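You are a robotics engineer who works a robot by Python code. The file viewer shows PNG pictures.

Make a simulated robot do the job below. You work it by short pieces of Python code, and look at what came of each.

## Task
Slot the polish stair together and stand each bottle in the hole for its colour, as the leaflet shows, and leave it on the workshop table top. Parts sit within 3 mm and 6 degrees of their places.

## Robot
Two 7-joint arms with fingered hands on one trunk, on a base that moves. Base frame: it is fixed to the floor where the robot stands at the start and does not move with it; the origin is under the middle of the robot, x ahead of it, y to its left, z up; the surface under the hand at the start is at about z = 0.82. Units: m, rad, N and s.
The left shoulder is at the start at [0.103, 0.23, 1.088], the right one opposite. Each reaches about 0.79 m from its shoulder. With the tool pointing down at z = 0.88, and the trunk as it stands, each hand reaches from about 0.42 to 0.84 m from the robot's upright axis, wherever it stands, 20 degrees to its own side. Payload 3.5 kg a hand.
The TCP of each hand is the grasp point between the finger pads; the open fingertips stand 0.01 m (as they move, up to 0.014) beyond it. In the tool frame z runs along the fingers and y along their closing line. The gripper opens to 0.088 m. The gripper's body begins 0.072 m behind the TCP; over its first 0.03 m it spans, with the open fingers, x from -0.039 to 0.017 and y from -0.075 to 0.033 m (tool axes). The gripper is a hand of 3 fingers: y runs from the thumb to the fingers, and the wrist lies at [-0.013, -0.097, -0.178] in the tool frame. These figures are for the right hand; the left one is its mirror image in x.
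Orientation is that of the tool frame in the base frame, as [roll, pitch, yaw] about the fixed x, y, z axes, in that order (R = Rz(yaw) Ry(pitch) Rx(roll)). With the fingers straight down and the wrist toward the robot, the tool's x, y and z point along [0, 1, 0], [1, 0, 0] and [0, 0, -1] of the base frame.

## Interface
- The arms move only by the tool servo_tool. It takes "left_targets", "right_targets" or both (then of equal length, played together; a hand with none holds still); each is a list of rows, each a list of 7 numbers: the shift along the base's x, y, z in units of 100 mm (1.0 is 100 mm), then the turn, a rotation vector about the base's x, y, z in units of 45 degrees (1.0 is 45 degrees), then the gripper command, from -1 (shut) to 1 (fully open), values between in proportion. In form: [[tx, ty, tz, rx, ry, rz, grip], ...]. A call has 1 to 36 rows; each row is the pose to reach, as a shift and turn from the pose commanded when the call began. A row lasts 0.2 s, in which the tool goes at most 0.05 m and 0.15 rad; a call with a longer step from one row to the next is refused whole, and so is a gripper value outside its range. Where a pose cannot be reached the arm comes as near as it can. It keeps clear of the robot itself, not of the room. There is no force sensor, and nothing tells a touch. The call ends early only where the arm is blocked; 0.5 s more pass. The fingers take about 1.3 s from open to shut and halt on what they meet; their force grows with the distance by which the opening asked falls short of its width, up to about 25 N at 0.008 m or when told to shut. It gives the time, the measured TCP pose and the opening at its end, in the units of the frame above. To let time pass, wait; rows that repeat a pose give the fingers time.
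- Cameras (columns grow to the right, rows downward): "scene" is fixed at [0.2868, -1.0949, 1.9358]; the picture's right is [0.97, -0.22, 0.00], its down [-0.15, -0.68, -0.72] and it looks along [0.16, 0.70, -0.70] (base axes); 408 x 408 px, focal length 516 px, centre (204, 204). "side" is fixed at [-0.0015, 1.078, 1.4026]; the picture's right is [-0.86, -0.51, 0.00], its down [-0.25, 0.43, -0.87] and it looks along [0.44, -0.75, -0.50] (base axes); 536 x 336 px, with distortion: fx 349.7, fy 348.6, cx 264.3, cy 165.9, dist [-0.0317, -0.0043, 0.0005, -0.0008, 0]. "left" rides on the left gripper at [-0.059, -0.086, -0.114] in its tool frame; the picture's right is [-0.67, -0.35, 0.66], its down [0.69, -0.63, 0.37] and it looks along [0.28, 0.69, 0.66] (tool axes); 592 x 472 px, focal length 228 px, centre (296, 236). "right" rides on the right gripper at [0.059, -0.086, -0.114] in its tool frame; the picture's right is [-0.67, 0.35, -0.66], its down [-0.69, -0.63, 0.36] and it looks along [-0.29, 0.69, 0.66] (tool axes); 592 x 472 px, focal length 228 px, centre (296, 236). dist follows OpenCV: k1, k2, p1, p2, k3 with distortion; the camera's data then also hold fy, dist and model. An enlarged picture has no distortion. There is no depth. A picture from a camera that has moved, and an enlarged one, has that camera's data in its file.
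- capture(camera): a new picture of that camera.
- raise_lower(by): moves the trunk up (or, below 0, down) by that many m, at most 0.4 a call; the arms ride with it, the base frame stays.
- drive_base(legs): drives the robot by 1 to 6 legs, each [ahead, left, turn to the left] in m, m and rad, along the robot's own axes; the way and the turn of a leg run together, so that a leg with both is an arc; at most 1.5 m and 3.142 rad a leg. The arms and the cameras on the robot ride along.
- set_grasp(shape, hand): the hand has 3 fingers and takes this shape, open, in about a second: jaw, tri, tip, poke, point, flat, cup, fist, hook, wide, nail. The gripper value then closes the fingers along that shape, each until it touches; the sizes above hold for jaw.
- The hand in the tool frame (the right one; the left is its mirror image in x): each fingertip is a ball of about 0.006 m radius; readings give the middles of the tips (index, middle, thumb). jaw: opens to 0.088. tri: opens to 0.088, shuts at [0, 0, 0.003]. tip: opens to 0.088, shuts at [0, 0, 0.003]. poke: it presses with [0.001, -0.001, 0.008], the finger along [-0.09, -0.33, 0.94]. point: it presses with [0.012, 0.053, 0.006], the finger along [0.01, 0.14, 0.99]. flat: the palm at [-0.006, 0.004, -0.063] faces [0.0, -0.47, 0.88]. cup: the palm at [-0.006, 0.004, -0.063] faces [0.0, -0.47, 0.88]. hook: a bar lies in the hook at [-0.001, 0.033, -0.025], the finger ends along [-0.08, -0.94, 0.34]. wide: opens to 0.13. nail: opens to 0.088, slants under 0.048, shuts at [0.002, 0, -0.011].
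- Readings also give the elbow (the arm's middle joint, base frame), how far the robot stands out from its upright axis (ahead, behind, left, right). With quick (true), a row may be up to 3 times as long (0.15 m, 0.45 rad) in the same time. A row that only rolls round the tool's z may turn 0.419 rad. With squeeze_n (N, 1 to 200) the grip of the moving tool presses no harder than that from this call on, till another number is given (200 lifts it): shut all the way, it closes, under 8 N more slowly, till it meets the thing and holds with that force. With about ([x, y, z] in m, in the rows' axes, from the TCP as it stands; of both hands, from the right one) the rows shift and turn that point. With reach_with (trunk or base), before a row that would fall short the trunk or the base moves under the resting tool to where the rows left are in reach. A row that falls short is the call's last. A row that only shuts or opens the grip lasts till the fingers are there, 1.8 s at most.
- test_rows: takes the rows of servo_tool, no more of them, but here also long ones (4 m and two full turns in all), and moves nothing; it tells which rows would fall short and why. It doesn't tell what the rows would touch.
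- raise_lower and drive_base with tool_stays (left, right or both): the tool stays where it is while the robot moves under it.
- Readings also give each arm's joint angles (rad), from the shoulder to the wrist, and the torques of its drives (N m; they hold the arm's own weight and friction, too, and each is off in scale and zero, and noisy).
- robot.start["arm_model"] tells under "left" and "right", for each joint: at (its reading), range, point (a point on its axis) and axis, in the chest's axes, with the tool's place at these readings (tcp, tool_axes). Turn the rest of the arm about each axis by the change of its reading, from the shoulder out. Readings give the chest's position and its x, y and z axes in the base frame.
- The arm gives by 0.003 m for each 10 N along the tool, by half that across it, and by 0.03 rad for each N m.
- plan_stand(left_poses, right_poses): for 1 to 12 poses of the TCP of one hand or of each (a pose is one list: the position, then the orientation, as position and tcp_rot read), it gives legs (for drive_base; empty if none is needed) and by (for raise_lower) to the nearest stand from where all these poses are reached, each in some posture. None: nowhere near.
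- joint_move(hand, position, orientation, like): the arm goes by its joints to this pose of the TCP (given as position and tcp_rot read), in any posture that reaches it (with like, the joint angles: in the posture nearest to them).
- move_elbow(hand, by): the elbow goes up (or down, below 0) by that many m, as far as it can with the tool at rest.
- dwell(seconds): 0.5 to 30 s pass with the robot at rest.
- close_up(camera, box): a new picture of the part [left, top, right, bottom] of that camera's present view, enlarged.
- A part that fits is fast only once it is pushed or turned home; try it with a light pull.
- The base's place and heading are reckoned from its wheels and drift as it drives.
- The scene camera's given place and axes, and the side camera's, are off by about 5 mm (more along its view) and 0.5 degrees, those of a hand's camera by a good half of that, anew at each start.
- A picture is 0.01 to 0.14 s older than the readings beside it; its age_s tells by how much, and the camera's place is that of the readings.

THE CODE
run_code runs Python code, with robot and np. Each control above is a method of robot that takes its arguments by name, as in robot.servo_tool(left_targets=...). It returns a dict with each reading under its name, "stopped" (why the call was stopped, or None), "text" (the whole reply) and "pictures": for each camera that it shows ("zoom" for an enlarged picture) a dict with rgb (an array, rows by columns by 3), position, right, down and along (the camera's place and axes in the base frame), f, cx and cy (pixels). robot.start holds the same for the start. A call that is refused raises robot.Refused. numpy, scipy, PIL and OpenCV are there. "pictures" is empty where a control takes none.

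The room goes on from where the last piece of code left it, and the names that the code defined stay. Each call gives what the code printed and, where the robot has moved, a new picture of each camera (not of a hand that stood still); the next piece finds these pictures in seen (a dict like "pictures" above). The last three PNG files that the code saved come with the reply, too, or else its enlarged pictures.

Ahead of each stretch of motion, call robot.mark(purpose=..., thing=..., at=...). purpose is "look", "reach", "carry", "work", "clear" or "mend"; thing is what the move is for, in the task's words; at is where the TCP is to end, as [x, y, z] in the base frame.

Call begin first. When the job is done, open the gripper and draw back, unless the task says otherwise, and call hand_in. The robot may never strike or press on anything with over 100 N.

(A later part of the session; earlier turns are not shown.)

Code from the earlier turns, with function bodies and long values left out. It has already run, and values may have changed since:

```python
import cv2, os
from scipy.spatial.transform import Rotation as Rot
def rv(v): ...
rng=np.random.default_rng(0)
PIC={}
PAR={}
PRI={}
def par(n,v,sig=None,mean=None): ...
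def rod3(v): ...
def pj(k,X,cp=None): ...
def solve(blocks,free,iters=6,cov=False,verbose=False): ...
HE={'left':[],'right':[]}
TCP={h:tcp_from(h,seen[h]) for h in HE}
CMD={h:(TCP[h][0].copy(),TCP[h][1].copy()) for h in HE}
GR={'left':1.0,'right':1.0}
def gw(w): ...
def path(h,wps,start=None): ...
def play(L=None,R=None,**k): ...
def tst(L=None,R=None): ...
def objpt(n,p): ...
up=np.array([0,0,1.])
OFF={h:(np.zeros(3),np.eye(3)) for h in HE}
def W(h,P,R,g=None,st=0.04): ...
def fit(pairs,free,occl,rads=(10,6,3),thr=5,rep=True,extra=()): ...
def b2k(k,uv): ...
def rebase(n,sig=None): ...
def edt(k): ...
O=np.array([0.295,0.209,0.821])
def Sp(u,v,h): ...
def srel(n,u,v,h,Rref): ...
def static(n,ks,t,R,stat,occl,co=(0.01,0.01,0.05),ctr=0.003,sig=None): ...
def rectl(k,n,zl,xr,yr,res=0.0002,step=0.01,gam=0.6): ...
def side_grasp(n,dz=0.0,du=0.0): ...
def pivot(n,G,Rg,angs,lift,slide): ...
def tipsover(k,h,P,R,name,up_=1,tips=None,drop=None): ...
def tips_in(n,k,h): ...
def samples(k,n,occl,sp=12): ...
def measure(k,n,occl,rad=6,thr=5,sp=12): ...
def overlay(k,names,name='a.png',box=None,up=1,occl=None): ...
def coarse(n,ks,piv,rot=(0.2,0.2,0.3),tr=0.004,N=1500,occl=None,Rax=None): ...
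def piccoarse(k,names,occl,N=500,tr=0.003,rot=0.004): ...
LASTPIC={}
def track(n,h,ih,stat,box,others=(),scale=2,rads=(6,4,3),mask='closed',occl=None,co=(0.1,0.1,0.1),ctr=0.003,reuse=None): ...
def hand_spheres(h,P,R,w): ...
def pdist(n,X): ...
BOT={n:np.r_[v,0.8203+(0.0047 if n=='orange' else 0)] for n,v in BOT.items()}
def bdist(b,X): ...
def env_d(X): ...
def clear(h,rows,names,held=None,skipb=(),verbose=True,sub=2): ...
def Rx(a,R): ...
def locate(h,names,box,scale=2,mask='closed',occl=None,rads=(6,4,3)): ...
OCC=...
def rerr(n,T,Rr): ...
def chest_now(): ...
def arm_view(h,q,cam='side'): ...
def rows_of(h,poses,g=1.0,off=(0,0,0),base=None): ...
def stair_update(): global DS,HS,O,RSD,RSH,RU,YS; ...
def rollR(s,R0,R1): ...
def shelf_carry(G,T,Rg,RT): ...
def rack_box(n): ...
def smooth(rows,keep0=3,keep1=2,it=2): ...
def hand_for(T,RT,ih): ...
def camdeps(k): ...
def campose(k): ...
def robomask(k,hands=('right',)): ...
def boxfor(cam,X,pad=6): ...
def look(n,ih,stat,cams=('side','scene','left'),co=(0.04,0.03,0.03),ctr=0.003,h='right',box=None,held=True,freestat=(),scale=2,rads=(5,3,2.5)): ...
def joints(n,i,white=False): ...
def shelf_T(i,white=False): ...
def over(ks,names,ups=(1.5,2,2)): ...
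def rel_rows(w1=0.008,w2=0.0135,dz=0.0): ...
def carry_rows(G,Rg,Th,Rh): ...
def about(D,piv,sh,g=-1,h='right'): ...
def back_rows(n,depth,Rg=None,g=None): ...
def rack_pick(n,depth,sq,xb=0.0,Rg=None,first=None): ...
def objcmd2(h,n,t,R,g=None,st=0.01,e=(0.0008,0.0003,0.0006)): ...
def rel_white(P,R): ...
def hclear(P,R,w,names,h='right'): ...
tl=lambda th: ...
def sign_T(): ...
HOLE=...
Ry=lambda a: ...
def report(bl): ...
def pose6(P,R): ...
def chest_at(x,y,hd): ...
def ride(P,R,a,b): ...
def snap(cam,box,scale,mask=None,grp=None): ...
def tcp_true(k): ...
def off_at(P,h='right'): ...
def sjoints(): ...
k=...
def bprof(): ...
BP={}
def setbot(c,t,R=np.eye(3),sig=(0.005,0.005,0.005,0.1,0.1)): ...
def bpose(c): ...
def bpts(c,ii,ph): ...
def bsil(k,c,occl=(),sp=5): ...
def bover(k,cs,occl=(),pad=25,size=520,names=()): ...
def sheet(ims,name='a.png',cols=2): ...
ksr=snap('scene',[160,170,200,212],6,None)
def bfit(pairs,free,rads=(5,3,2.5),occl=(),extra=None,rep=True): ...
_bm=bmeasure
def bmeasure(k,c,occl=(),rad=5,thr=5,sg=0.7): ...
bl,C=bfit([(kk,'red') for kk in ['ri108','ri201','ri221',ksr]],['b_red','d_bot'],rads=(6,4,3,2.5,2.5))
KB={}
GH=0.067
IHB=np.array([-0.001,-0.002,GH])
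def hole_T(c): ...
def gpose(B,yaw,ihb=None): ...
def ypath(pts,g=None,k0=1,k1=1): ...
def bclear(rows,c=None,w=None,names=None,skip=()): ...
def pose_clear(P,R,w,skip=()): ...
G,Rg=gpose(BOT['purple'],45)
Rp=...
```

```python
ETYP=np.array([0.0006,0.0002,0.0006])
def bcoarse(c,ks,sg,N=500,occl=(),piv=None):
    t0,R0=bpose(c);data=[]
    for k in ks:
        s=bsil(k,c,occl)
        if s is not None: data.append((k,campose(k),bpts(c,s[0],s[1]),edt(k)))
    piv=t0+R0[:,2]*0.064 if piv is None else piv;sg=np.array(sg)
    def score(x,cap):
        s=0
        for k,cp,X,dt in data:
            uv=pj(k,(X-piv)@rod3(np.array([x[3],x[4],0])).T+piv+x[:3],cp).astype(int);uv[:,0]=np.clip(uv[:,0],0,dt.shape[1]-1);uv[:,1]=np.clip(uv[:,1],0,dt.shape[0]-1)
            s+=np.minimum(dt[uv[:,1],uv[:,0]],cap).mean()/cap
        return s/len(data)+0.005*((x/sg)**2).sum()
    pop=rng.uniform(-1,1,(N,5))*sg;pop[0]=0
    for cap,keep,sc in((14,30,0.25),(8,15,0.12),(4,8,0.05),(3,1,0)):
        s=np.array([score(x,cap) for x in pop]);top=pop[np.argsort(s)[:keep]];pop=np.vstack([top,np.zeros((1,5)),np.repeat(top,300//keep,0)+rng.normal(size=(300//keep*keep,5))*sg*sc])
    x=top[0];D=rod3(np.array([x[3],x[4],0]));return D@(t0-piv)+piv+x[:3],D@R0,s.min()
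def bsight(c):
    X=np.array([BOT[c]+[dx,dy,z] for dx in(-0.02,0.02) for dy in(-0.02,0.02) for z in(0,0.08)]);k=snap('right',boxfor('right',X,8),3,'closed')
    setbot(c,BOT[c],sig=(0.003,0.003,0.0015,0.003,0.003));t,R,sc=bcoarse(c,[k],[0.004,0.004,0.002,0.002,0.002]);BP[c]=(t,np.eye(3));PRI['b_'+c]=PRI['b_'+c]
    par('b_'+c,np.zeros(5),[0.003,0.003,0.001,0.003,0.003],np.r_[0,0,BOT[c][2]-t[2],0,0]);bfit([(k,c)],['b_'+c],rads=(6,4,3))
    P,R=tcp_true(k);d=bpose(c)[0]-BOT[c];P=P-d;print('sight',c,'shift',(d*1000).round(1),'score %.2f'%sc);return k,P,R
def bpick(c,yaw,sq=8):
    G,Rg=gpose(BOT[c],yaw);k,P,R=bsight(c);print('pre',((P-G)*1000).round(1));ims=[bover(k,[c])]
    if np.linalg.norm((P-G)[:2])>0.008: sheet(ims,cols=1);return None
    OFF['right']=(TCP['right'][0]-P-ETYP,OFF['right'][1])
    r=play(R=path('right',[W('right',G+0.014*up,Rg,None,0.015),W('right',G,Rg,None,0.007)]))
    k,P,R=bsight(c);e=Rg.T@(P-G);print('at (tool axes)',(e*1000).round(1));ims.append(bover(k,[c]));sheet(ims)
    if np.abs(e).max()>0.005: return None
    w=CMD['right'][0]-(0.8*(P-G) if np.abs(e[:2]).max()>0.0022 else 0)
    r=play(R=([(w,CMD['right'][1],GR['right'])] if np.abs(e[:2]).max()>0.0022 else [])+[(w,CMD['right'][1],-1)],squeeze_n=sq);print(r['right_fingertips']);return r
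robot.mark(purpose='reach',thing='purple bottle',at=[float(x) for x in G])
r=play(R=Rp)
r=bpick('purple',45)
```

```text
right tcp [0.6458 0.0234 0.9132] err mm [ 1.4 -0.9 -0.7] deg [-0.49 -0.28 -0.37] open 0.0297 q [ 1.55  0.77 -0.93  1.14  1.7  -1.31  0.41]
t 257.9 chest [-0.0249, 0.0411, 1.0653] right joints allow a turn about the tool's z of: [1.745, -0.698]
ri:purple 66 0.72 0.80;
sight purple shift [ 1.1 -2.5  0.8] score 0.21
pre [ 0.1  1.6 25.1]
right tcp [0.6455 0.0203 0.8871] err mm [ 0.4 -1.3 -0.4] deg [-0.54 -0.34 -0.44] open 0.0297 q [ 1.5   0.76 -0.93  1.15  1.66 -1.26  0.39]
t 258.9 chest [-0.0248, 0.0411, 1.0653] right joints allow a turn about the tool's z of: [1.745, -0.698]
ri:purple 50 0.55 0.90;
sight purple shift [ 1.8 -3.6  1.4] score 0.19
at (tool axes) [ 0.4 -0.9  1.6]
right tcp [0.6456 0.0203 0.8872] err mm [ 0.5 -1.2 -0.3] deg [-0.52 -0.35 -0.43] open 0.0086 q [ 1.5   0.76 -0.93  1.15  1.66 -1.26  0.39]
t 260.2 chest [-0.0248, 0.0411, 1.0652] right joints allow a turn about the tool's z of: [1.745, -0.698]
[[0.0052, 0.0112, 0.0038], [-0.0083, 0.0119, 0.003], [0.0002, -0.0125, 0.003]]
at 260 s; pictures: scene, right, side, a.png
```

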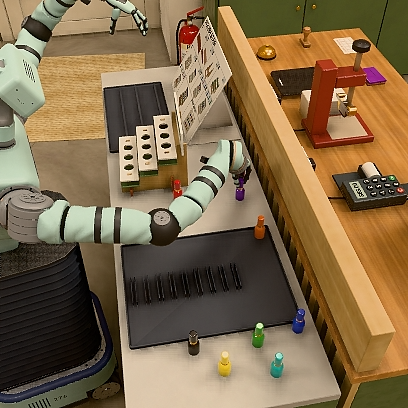

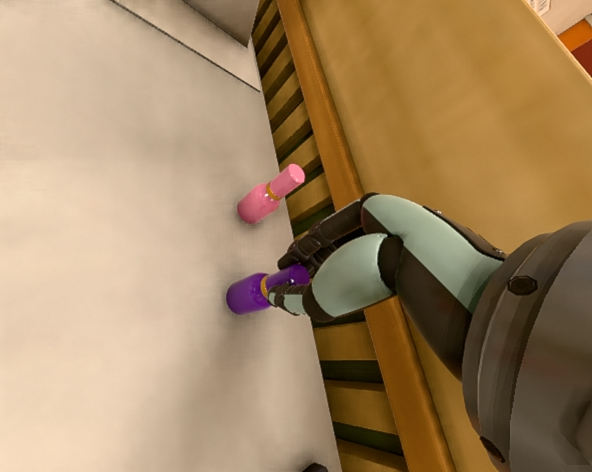

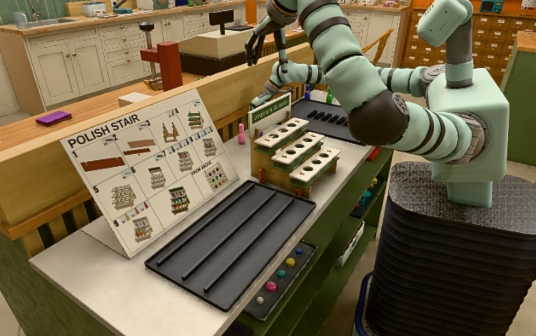

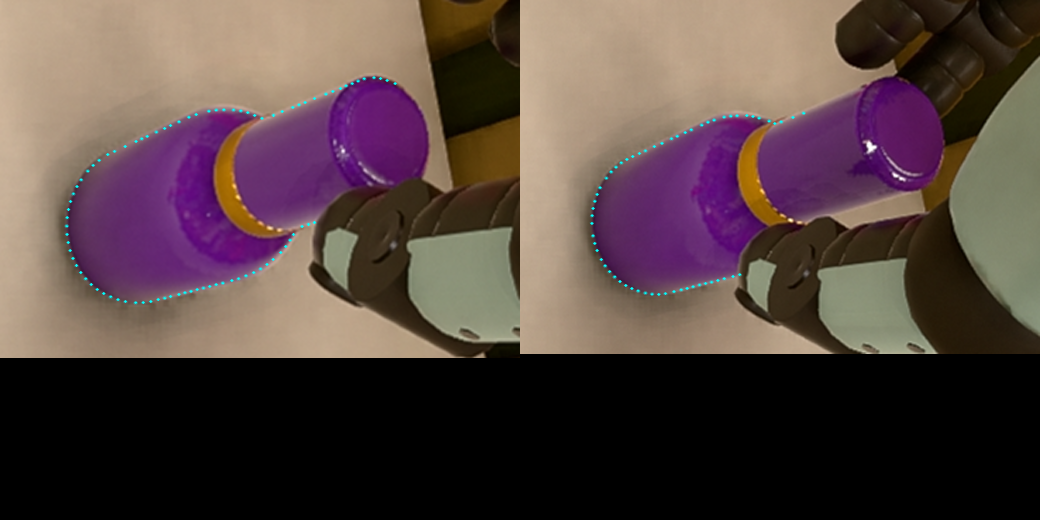

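```python
PAR['stand2']=PAR['stand2']+np.array([-0.0005,0.0015,0]);LASTPIC.clear()
def blook(c,ihb=None,cams=('side','scene','left'),held=True,co=(0.003,0.003,0.003,0.08,0.08),free=True):
    H=hole_T(c);i=HOLE[c][0];Wn='W%d'%(i+1);stat=[n for n in OCC if n not in('R1','R2','G1')]
    k=snap('right',[0,60,400,472],2,'closed');maskb(k,c)
    if 'right' in LASTPIC: PAR['pic_'+k]=PAR['pic_'+LASTPIC['right']]*0.7
    def setb():
        if held: P,R=tcp_true(k);setbot(c,P+R@ihb[0],R@ihb[1],(0.01,0.01,0.004,0.2,0.2))
        else: setbot(c,*bpose(c),(0.01,0.01,0.004,0.2,0.2))
    setb();base=PIC[k]['mask'].copy();PIC[k]['mask']=base|bmask(k,c,6)
    piccoarse(k,stat,OCC,tr=0.003);fit([(k,s) for s in stat],['pic_'+k],OCC,(5,3),rep=False);PIC[k]['mask']=base;setb();ks=[k];LASTPIC['right']=k
    X=np.array([Sp(u,v,hh) for u,hh in((0.0,0.04),(0.0,0.14),(0.2,0.22),(0.2,0.12)) for v in(-0.11,0.11)]+[bpose(c)[0]+0.08*up])
    for cm in cams:
        kk=snap(cm,boxfor(cm,X,3),6 if cm not in HE else 3,'open' if cm in HE else None);robomask(kk,[x for x in HE if x!=cm]);maskb(kk,c);ks.append(kk)
        if cm in HE:
            if cm in LASTPIC: PAR['pic_'+kk]=PAR['pic_'+LASTPIC[cm]]*0.8
            piccoarse(kk,stat,OCC,tr=0.002,rot=0.002,N=300);fit([(kk,s) for s in stat],['pic_'+kk],OCC,(4,3),rep=False);LASTPIC[cm]=kk
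        else: par('pic_'+kk,np.zeros(6),[0.0003]*3+[0.00001]*3)
    if co: t,R,sc=bcoarse(c,ks,co,occl=OCC);setbot(c,t,R,(0.01,0.01,0.004,0.2,0.2))
    fr=['W1','W2','W3','SG'] if free else []
    for s in fr: rebase(s,[0.002,0.002,0.0002,0.001,0.001,0.01] if s!='SG' else [0.002,0.002,0.0003,0.003,0.02,0.01])
    def ex(rad):
        out=[]
        for kk in ks:
            base=PIC[kk]['mask'].copy();PIC[kk]['mask']=base|bmask(kk,c,3)
            out+=[b for s in(['W1','W2','W3','SG']) for b in [measure(kk,s,OCC,min(rad,4),5)] if b];PIC[kk]['mask']=base
        return out
    bl,C=bfit([(kk,c) for kk in ks],['b_'+c]+['o_'+s for s in fr]+['pic_'+kk for kk in ks],rads=(5,3,2.5),occl=OCC,extra=ex)
    t,R=bpose(c);e=YS.T@(t-hole_T(c))*1000;a=np.degrees(YS.T@R[:,2])[:2];P,Rt=tcp_true(k);ih=(Rt.T@(t-P),Rt.T@R)
    print('%s du %.2f dv %.2f above seat %.2f lean u %.1f v %.1f'%(c,*e,*a),'inhand',(ih[0]*1000).round(1),'pic',(PAR['pic_'+k][:3]*1000).round(1),'hole moved',((hole_T(c)-H)*1000).round(1)[:2])
    sheet([bover(kk,[c],OCC,size=430,names=[Wn]) for kk in ks]);return ih,e,a
def bmask(k,c,pad):
    P=bprof();m=24;ii=np.repeat(np.arange(len(P)),m);ph=np.tile(np.arange(m)*2*np.pi/m,len(P));X=bpts(c,ii,ph);o,R=campose(k);M=np.zeros(PIC[k]['rgb'].shape[:2],np.uint8)
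    if (((X-o)@R[:,2])<0.02).any(): return M
    Q=np.clip(pj(k,X),-5000,5000).reshape(len(P),m,2)
    for a,b in((0,23),(23,len(P))): cv2.fillConvexPoly(M,cv2.convexHull(Q[a:b].reshape(-1,2).astype(np.int32)),1)
    return cv2.dilate(M,np.ones((2*pad+1,2*pad+1),np.uint8))
PLACED=[]
def maskb(k,c):
    m=PIC[k].get('mask');m=np.zeros(PIC[k]['rgb'].shape[:2],np.uint8) if m is None else m.astype(np.uint8);o=campose(k)[0];M=np.zeros_like(m)
    for d in PLACED:
        if d!=c and np.linalg.norm((bpose(d)[0]-o)[:2])<np.linalg.norm((hole_T(c)-o)[:2])+0.005: M|=bmask(k,d,2)
    PIC[k]['mask']=m|M
def bcmd(c,dz,du=0,dv=0,st=0.01,fresh=False):
    t,R=bpose(c);z=R[:,2];ax=np.cross(z,up);D=rv(ax/np.linalg.norm(ax)*np.arcsin(np.linalg.norm(ax))) if np.linalg.norm(ax)>1e-6 else np.eye(3)
    P=TCP['right'][0]-ETYP if fresh else CMD['right'][0]
    return (hole_T(c)+YS@np.array([du,dv,dz])+D@(P-t),D@CMD['right'][1],-1,st)
IH0=(IHB.copy(),np.diag([1.,-1,-1]))
c='purple';G,Rg=gpose(BOT[c],45);Hh,_=gpose(hole_T(c)+0.038*up,70)
Rp=ypath([(G+0.02*up,45,0.012),(G+[-0.015,-0.003,0.07],47,0.03),([0.54,0.0,1.02],55,0.04),([0.44,0.035,1.06],65,0.04),(Sp(0.115,-0.08,0.245),70,0.04),(Sp(0.135,0.01,0.24),70,0.04),(Hh+0.006*up,70,0.03),(Hh,70,0.01)],-1,2,1)
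s=tst(R=Rp);print(len(Rp),s);o=bclear(Rp,c,0.012)
if 'every row' in s and min(x[0] for x in o if x[1]!='table')>8:
    robot.mark(purpose='carry',thing='purple bottle',at=[float(x) for x in gpose(hole_T(c),70)[0]])
    r=play(R=Rp);print(r['right_fingertips'])
    ihb,e,a=blook(c,IH0)
```

```text
19 every row is in reach
clear [(6.1, 'table', 'load', 'r1', 's9'), (14.3, 'W3', 'load', 'r19', 's4'), (19.5, 'SG', 'hand', 'r19', 's15'), (21.6, 'SL', 'load', 'r19', 's6'), (28.8, 'SG', 'load', 'r19', 's1')]
right tcp [0.4494 0.2586 1.0411] err mm [-0.5  3.3 -1. ] deg [-0.37  0.06 -0.04] open 0.0094 q [ 1.94  0.41 -0.99  1.24  1.92 -1.51  0.65]
t 264.5 chest [-0.0233, 0.0403, 1.0655] right joints allow a turn about the tool's z of: [1.396, -0.873]
[[0.0062, 0.0101, 0.0032], [-0.0098, 0.012, 0.0021], [0.0002, -0.0125, 0.003]]
ri:purple 35 0.82 0.77; si:purple 48 0.66 0.79; le:purple 40 0.64 0.88;
purple du -1.71 dv 2.84 above seat 38.04 lean u 0.5 v 0.7 inhand [-2.2 -2.  65.2] pic [-1.8  0.8  0.7] hole moved [-0.1  0.1]
at 264 s; pictures: scene, right, side, a.png
```

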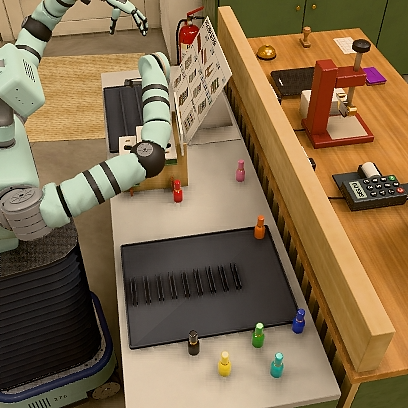

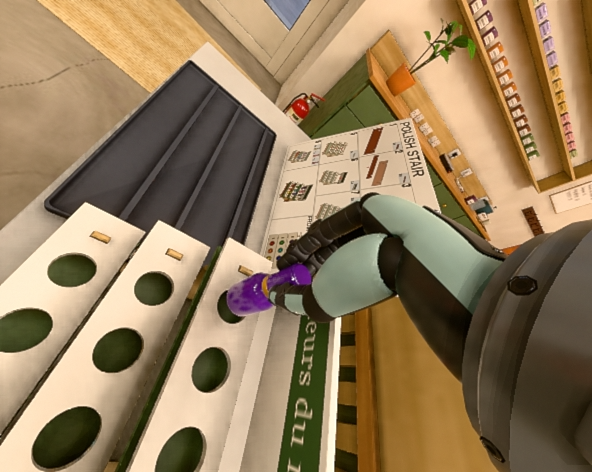

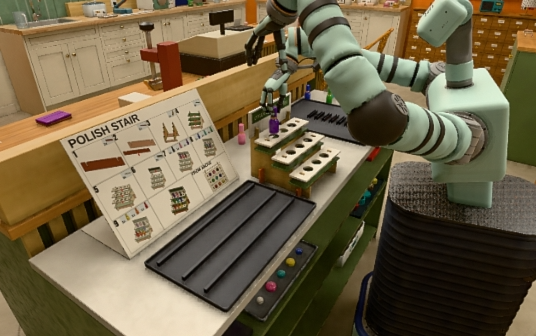

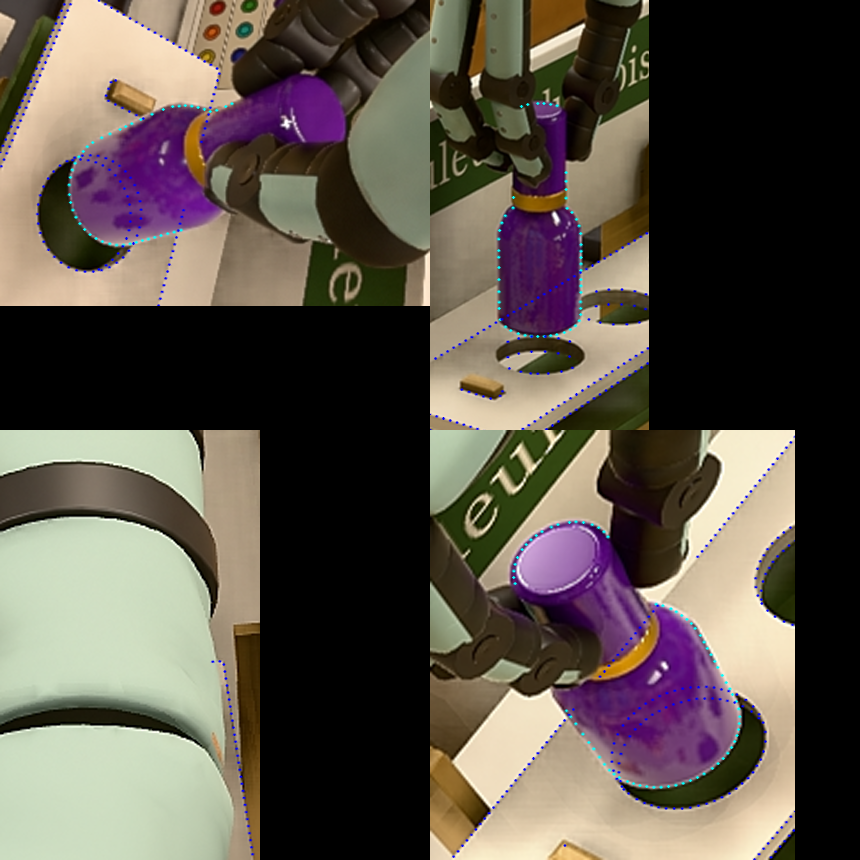

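```python
r=play(R=path('right',[bcmd(c,0.031,fresh=True,st=0.008),bcmd(c,0.027,fresh=True,st=0.005)]))
ihb,e,a=blook(c,ihb,cams=('side','left'),co=(0.002,0.002,0.002,0.03,0.03))
```

```text
right tcp [0.4491 0.2572 1.0287] err mm [-0.7  2.6 -0.7] deg [-0.26 -0.07 -0.15] open 0.0094 q [ 1.91  0.43 -1.    1.3   1.87 -1.47  0.67]
t 265.3 chest [-0.0233, 0.0401, 1.0655] right joints allow a turn about the tool's z of: [1.396, -0.873]
ri:purple 34 0.52 0.79; si:purple 43 0.75 0.81; le:purple 41 0.55 0.80;
purple du -1.77 dv 2.71 above seat 25.65 lean u 0.1 v -0.3 inhand [-2.2 -2.2 65.1] pic [-2.   1.   0.5] hole moved [ 0.2 -0.1]
at 265 s; pictures: scene, right, side, a.png
```

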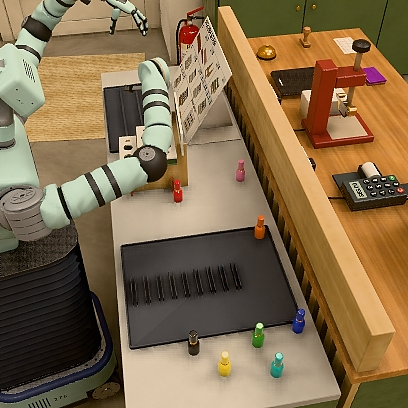

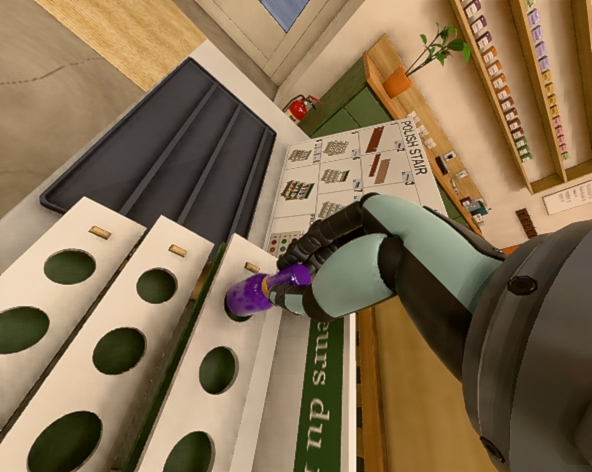

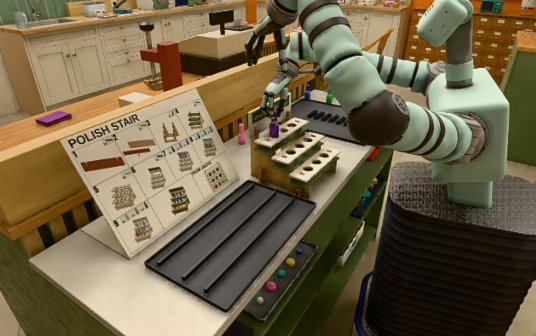

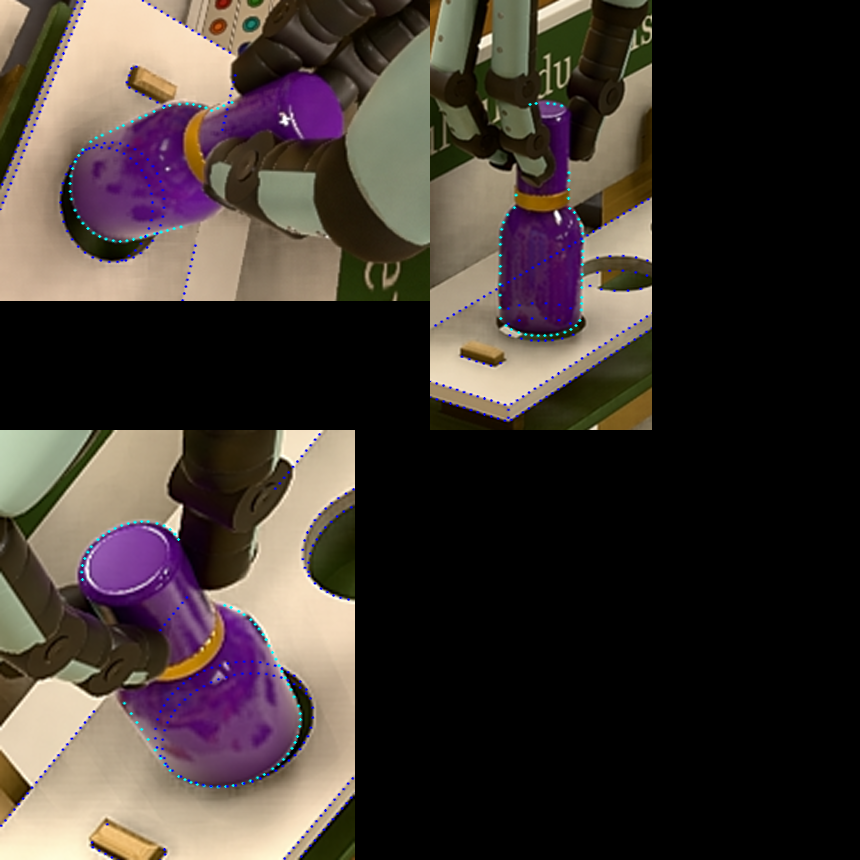

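```python
r=play(R=path('right',[bcmd(c,0.026,du=-0.0004,dv=0.0005,st=0.005)]))
ihb,e,a=blook(c,ihb,cams=('side','left'),co=(0.002,0.002,0.002,0.03,0.03))
```

```text
right tcp [0.4509 0.2538 1.0287] err mm [ 0.1  1.1 -1.1] deg [ 0.15 -0.06 -0.08] open 0.0094 q [ 1.91  0.44 -1.    1.3   1.87 -1.48  0.66]
t 265.8 chest [-0.0233, 0.0401, 1.0655] right joints allow a turn about the tool's z of: [1.396, -0.873]
ri:purple 35 0.80 0.71; si:purple 48 0.47 0.75; le:purple 41 0.48 0.88;
purple du -0.47 dv 0.64 above seat 25.17 lean u 0.3 v -0.4 inhand [-2.1 -1.9 65.5] pic [-2.6  1.8  0.6] hole moved [ 0.1 -0.3]
at 266 s; pictures: scene, side, a.png
```

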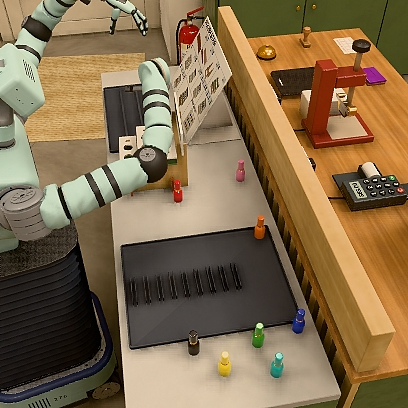

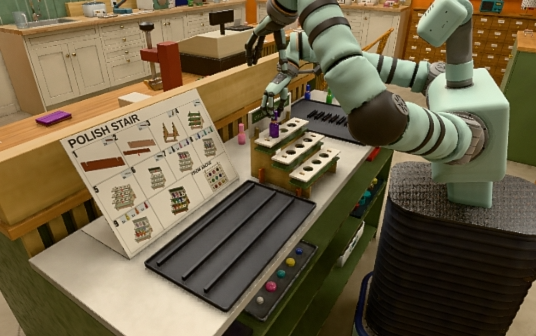

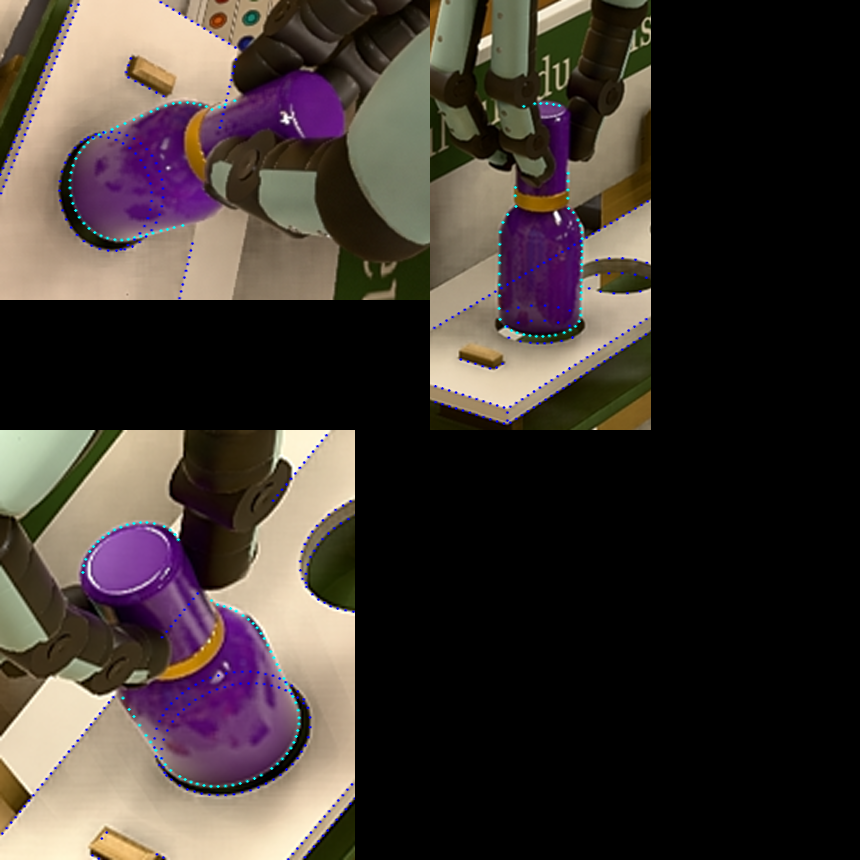

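```python
r=play(R=path('right',[bcmd(c,0.018,du=-0.0001,dv=0.0004,st=0.004),bcmd(c,0.0003,du=-0.0001,dv=0.0004,st=0.006)]));print(r['right_fingertips'])
ihb,e,a=blook(c,ihb,cams=('side','left'),co=(0.002,0.002,0.004,0.05,0.05))
```

```text
right tcp [0.4507 0.2538 1.0044] err mm [-0.1  0.8 -0.5] deg [-0.12 -0.07 -0.16] open 0.0094 q [ 1.87  0.43 -1.02  1.33  1.82 -1.45  0.67]
t 267.2 chest [-0.0233, 0.0402, 1.0655] right joints allow a turn about the tool's z of: [1.396, -1.047]
[[0.0062, 0.0101, 0.0032], [-0.0098, 0.012, 0.0021], [0.0002, -0.0125, 0.003]]
ri:purple 14 0.85 0.57; si:purple 23 0.56 0.83; le:purple 24 0.45 0.96;
purple du 1.27 dv -0.55 above seat 0.75 lean u -0.8 v 0.8 inhand [-2.8 -1.8 64.8] pic [-1.6  1.4 -0.2] hole moved [ 0.1 -0. ]
at 267 s; pictures: scene, right, side, a.png
```

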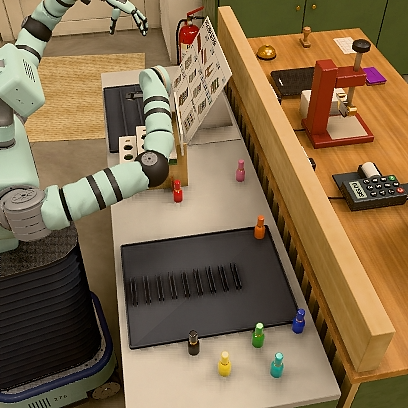

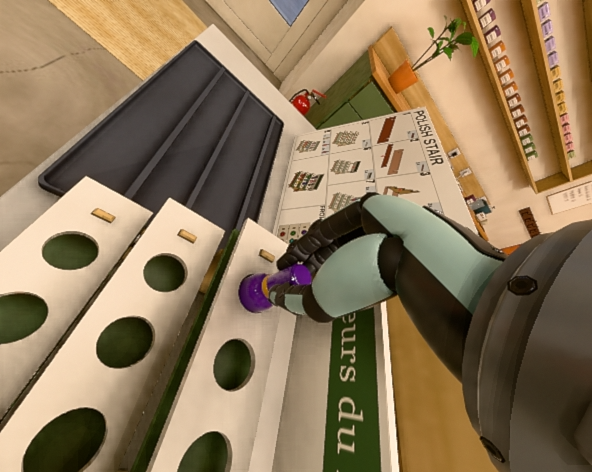

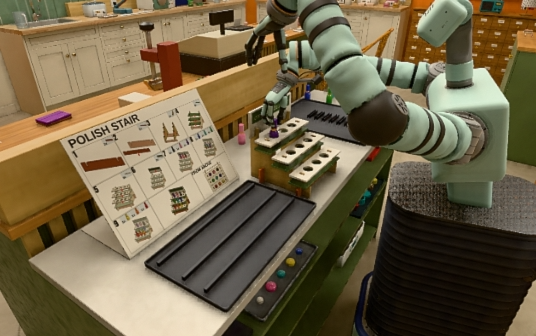

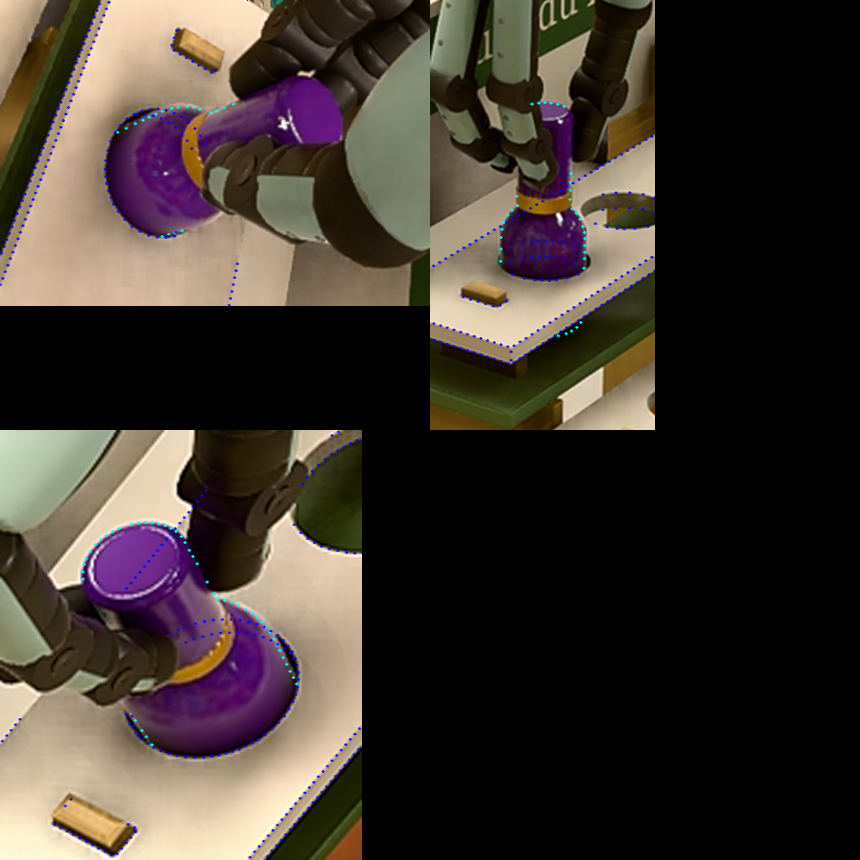

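```python
def brelease(c,nxt=(0,0,0)):
    P0,R0=CMD['right'];Rp=[(P0-0.0004*up,R0,gw(0.026)),(P0+0.010*up,R0,gw(0.028)),(P0+0.030*up+np.array(nxt),R0,gw(0.032))]
    robot.mark(purpose='clear',thing=c+' bottle',at=[float(x) for x in Rp[-1][0]]);play(R=Rp)
    setbot(c,hole_T(c));ih_,e,a=blook(c,None,cams=('side','left'),held=False,co=(0.002,0.002,0.002,0.03,0.03));BOT[c]=hole_T(c)
    if c not in PLACED: PLACED.append(c)
    return e,a
e,a=brelease('purple');import shutil;shutil.copy('a.png','b.png')
c='pink';G,Rg=gpose(BOT[c],45)
Rp=ypath([([0.455,0.245,1.075],68,0.035),([0.50,0.21,1.095],62,0.04),([0.59,0.15,1.08],52,0.04),(G+[-0.012,0.006,0.10],45,0.04),(G+0.05*up,45,0.03),(G+0.028*up,45,0.012)],gw(0.032))
s=tst(R=Rp);print(len(Rp),s);o=bclear(Rp)
if abs(e[2])<2 and 'every row' in s and o[0][0]>6:
    robot.mark(purpose='reach',thing='pink bottle',at=[float(x) for x in G])
    r=play(R=Rp);r=bpick(c,45)
```

```text
right tcp [0.4504 0.2545 1.0333] err mm [-0.3  1.6 -1.6] deg [-0.14 -0.09 -0.18] open 0.0295 q [ 1.92  0.43 -1.    1.28  1.88 -1.49  0.66]
t 269.5 chest [-0.0233, 0.0402, 1.0655] right joints allow a turn about the tool's z of: [1.396, -0.873]
ri:purple 25 0.71 0.84; si:purple 42 0.46 0.88; le:purple 34 0.55 0.82;
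purple du 0.26 dv -0.40 above seat 0.14 lean u 0.4 v -0.1 inhand [-2.2 -2.7 95.1] pic [-1.7  1.3  0.5] hole moved [ 0.1 -0.2]
15 every row is in reach
clear [(11.1, 'pink', 'hand', 'r15', 's24'), (17.3, 'SG', 'hand', 'r1', 's15'), (23.0, 'wall', 'hand', 'r15', 's19'), (23.1, 'purple', 'hand', 'r1', 's0')]
right tcp [0.6717 0.108  0.9127] err mm [ 2.1  0.4 -1.2] deg [-0.23 -0.    0.15] open 0.0295 q [ 1.72  0.44 -0.95  0.64  1.69 -1.25  0.24]
t 273.5 chest [-0.023, 0.0398, 1.0655] right joints allow a turn about the tool's z of: [1.047, -0.175]
ri:pink 68 0.44 0.84;
sight pink shift [ 0.7 -1.9  2.5] score 0.20
pre [ 1.2  2.3 22.9]
right tcp [0.6702 0.1064 0.8889] err mm [ 0.3  0.8 -0.3] deg [-0.45 -0.05  0.11] open 0.0295 q [ 1.69  0.44 -1.01  0.65  1.7  -1.18  0.22]
t 274.5 chest [-0.025, 0.0414, 1.0681] right joints allow a turn about the tool's z of: [1.047, -0.175]
ri:pink 52 0.24 0.92;
sight pink shift [-0.8 -2.3  3.1] score 0.14
at (tool axes) [-0.1  1.6  1.5]
right tcp [0.6706 0.1064 0.8888] err mm [ 0.7  0.8 -0.3] deg [-0.45 -0.01  0.1 ] open 0.0114 q [ 1.69  0.44 -1.01  0.65  1.7  -1.18  0.22]
t 275.8 chest [-0.0245, 0.0414, 1.068] right joints allow a turn about the tool's z of: [1.047, -0.175]
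[[0.005, 0.0136, 0.0029], [-0.0091, 0.013, 0.0034], [0.0006, -0.0115, 0.0024]]
at 276 s; pictures: scene, right, side, b.png, a.png
```

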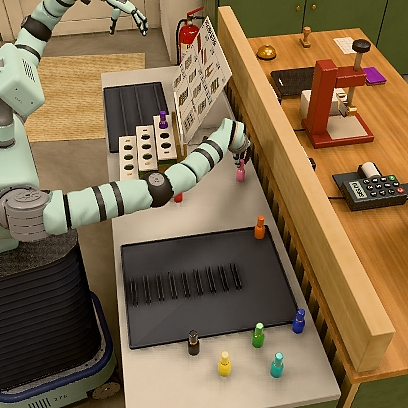

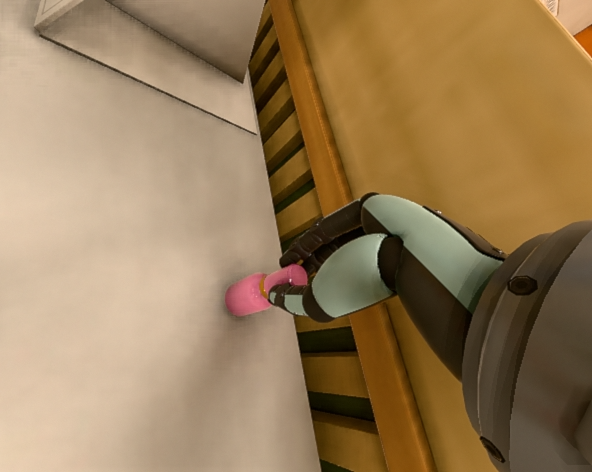

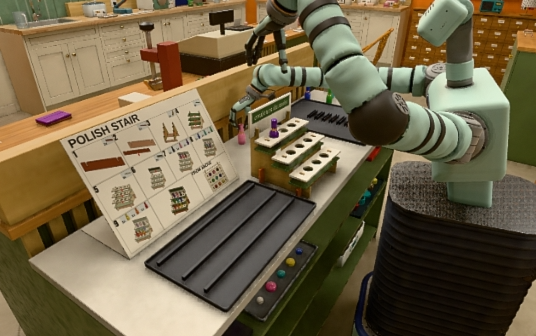

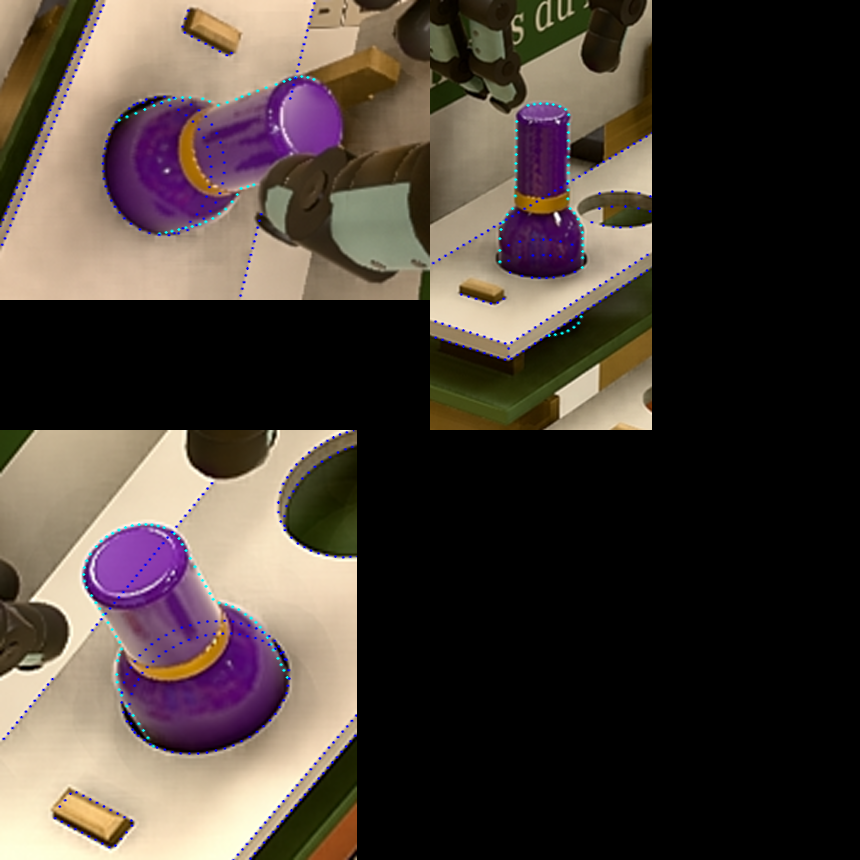

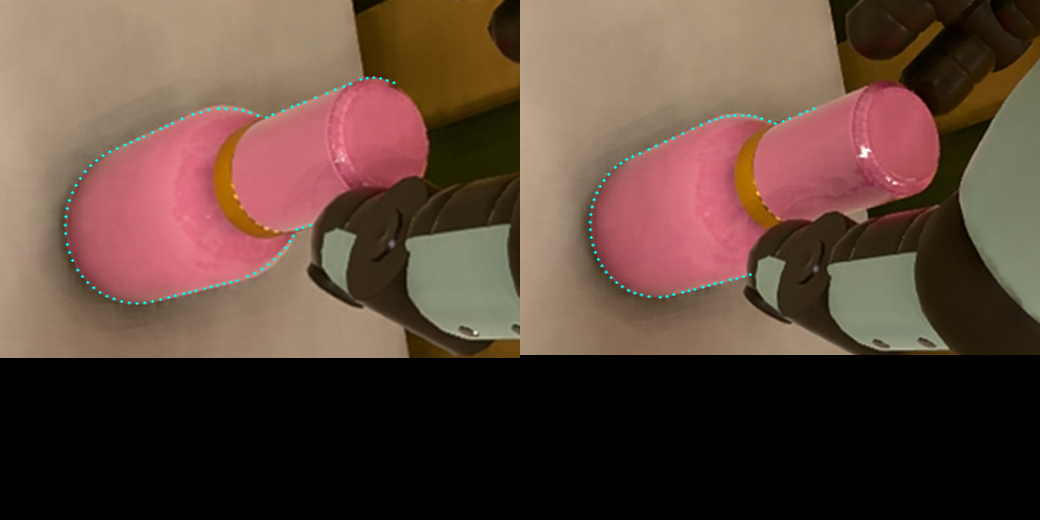

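```python
IH0=(np.array([-0.0015,-0.0012,0.0655]),np.diag([1.,-1,-1]))
def bhover(c,yaw,dz=0.031): 
    P=gpose(hole_T(c)+dz*up,yaw,IH0[0])[0];return P+np.array([0.0012,-0.0012,0])
Hh=bhover(c,70)
Rp=ypath([(G+0.02*up,45,0.012),(G+[-0.02,-0.012,0.07],47,0.03),([0.56,0.025,1.02],55,0.04),([0.45,0.035,1.06],65,0.04),(Sp(0.12,-0.08,0.245),70,0.04),(Hh+0.018*up+YS@np.array([-0.003,-0.008,0]),70,0.03),(Hh+0.008*up,70,0.012),(Hh,70,0.008)],-1,2,2)
def bcarry(c,Rp,yaw,minc=8):
    s=tst(R=Rp);print(len(Rp),s);o=bclear(Rp,c,0.012)
    if 'every row' in s and len(Rp)<=36 and min(x[0] for x in o if x[1]!='table' and not(x[2]=='load' and x[1]=='W%d'%(HOLE[c][0]+1)))>minc:
        robot.mark(purpose='carry',thing=c+' bottle',at=[float(x) for x in gpose(hole_T(c),yaw)[0]])
        r=play(R=Rp);print(r['right_fingertips'])
        return blook(c,IH0,cams=('side','left','scene'))
ihb,e,a=bcarry(c,Rp,70)
```

```text
20 every row is in reach
clear [(5.8, 'W3', 'load', 'r20', 's9'), (7.4, 'table', 'load', 'r1', 's9'), (16.3, 'SG', 'hand', 'r20', 's17'), (23.2, 'purple', 'load', 'r20', 's0'), (24.9, 'purple', 'hand', 'r20', 's1'), (26.4, 'wall', 'hand', 'r1', 's19'), (28.1, 'SG', 'load', 'r20', 's1')]
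right tcp [0.4469 0.2059 1.0332] err mm [ 0.4  2.6 -0.4] deg [-0.16 -0.06 -0.18] open 0.0099 q [ 1.87  0.59 -1.    1.48  1.94 -1.5   0.7 ]
t 280.7 chest [-0.0249, 0.0415, 1.068] right joints allow a turn about the tool's z of: [1.745, -1.222]
[[0.0052, 0.0125, 0.0027], [-0.0094, 0.012, 0.0031], [0.0003, -0.011, 0.0036]]
ri:pink 38 0.55 0.76; si:pink 42 0.47 0.83; le:pink 46 0.44 0.74;
pink du -2.37 dv 0.43 above seat 26.81 lean u 1.8 v 0.7 inhand [-0.4 -1.4 68.4] pic [-2.6  0.2  0.8] hole moved [-0.3  0.6]
at 281 s; pictures: scene, right, side, a.png
```

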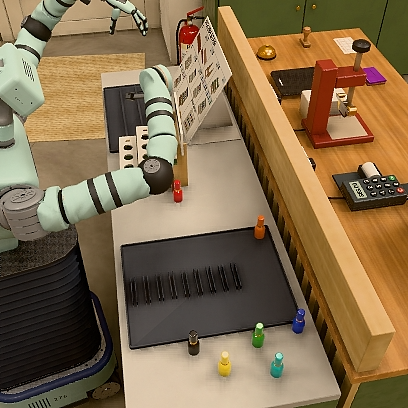

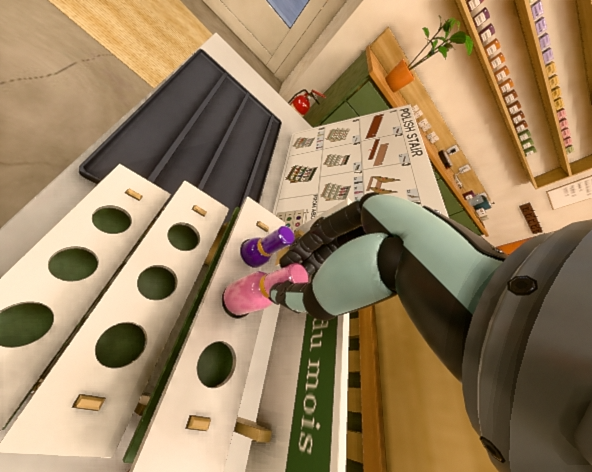

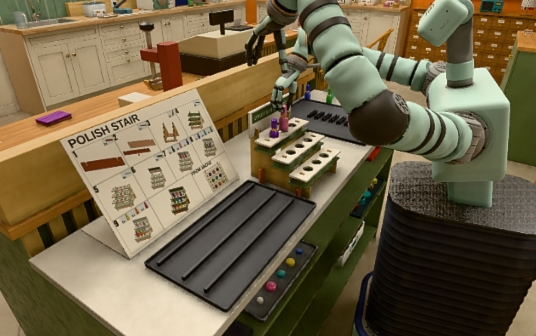

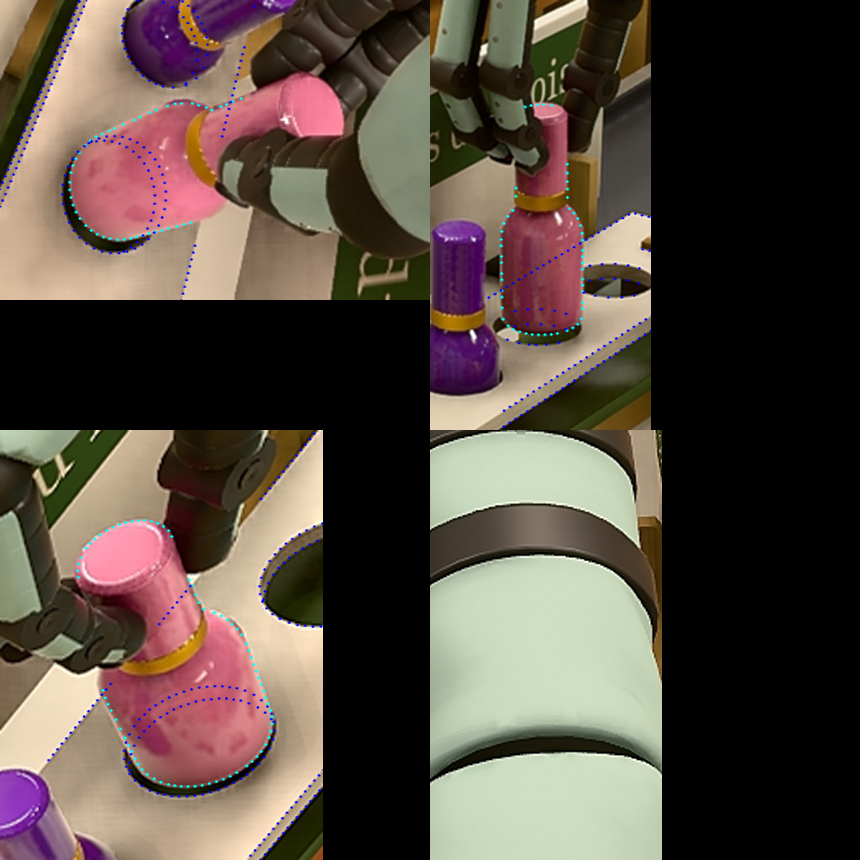

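```python
def bsight(c):
    X=np.array([BOT[c]+[dx,dy,z] for dx in(-0.02,0.02) for dy in(-0.02,0.02) for z in(0,0.08)]);k=snap('right',boxfor('right',X,8),3,'closed')
    setbot(c,BOT[c],sig=(0.003,0.003,0.0015,0.003,0.003));t,R,sc=bcoarse(c,[k],[0.004,0.004,0.0005,0.002,0.002]);BP[c]=(t,np.eye(3))
    par('b_'+c,np.zeros(5),[0.003,0.003,0.00015,0.002,0.002],np.r_[0,0,BOT[c][2]-t[2],0,0]);bfit([(k,c)],['b_'+c],rads=(6,4,3))
    P,R=tcp_true(k);d=bpose(c)[0]-BOT[c];P=P-d;print('sight',c,'shift',(d*1000).round(1),'score %.2f'%sc);return k,P,R
def binsert(c,ihb,e,a,cams=('side','left')):
    for it in range(3):
        if np.hypot(e[0],e[1])<1.05 and np.hypot(*a)<2.5: break
        if e[2]<24.3 or np.hypot(e[0],e[1])>8: print('unexpected');return None
        play(R=path('right',[bcmd(c,0.0262,du=0.12*e[0]/1000,dv=0.12*e[1]/1000,st=0.005)]))
        ihb,e,a=blook(c,ihb,cams=cams,co=(0.002,0.002,0.002,0.03,0.03))
    else: 
        if np.hypot(e[0],e[1])>1.3: return None
    f=0.4/1000;t,R=bpose(c);P0,R0=CMD['right'];sh=YS@np.array([-e[0]*0.6,-e[1]*0.6,0])/1000
    r=play(R=path('right',[(P0+sh-(e[2]/1000-0.019)*up,R0,-1,0.004),(P0+sh-(e[2]/1000-0.0002)*up,R0,-1,0.0065)]));print(r['right_fingertips'])
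    return blook(c,ihb,cams=cams,co=(0.002,0.002,0.004,0.05,0.05))
res=binsert(c,ihb,e,a)
```

```text
right tcp [0.4474 0.2027 1.0334] err mm [1.1 0.7 0.4] deg [-0.34 -0.25 -0.1 ] open 0.0099 q [ 1.87  0.6  -1.    1.52  1.9  -1.48  0.71]
t 281.6 chest [-0.025, 0.0415, 1.068] right joints allow a turn about the tool's z of: [1.92, -1.396]
ri:pink 36 0.83 0.89; si:pink 45 0.55 0.80; le:pink 52 0.52 0.77;
pink du 0.79 dv 0.41 above seat 26.53 lean u 0.1 v 0.1 inhand [-0.1 -1.3 68.5] pic [-2.   1.9  0.4] hole moved [ 0.3 -0.3]
right tcp [0.4451 0.2043 1.0073] err mm [-0.8  2.5  0.7] deg [-0.42 -0.15 -0.25] open 0.0099 q [ 1.82  0.6  -1.02  1.56  1.83 -1.44  0.72]
t 283.0 chest [-0.0248, 0.0415, 1.068] right joints allow a turn about the tool's z of: [1.92, -1.396]
[[0.005, 0.0123, 0.0028], [-0.0094, 0.012, 0.0031], [0.0003, -0.011, 0.0036]]
ri:pink 16 0.65 0.81; si:pink 26 0.49 0.85; le:pink 26 0.38 0.65;
pink du -0.13 dv 0.22 above seat 1.43 lean u -0.4 v 0.7 inhand [-0.5 -1.3 67.6] pic [-0.9  0.2  0.3] hole moved [-0.1 -0. ]
at 283 s; pictures: scene, right, side, a.png
```

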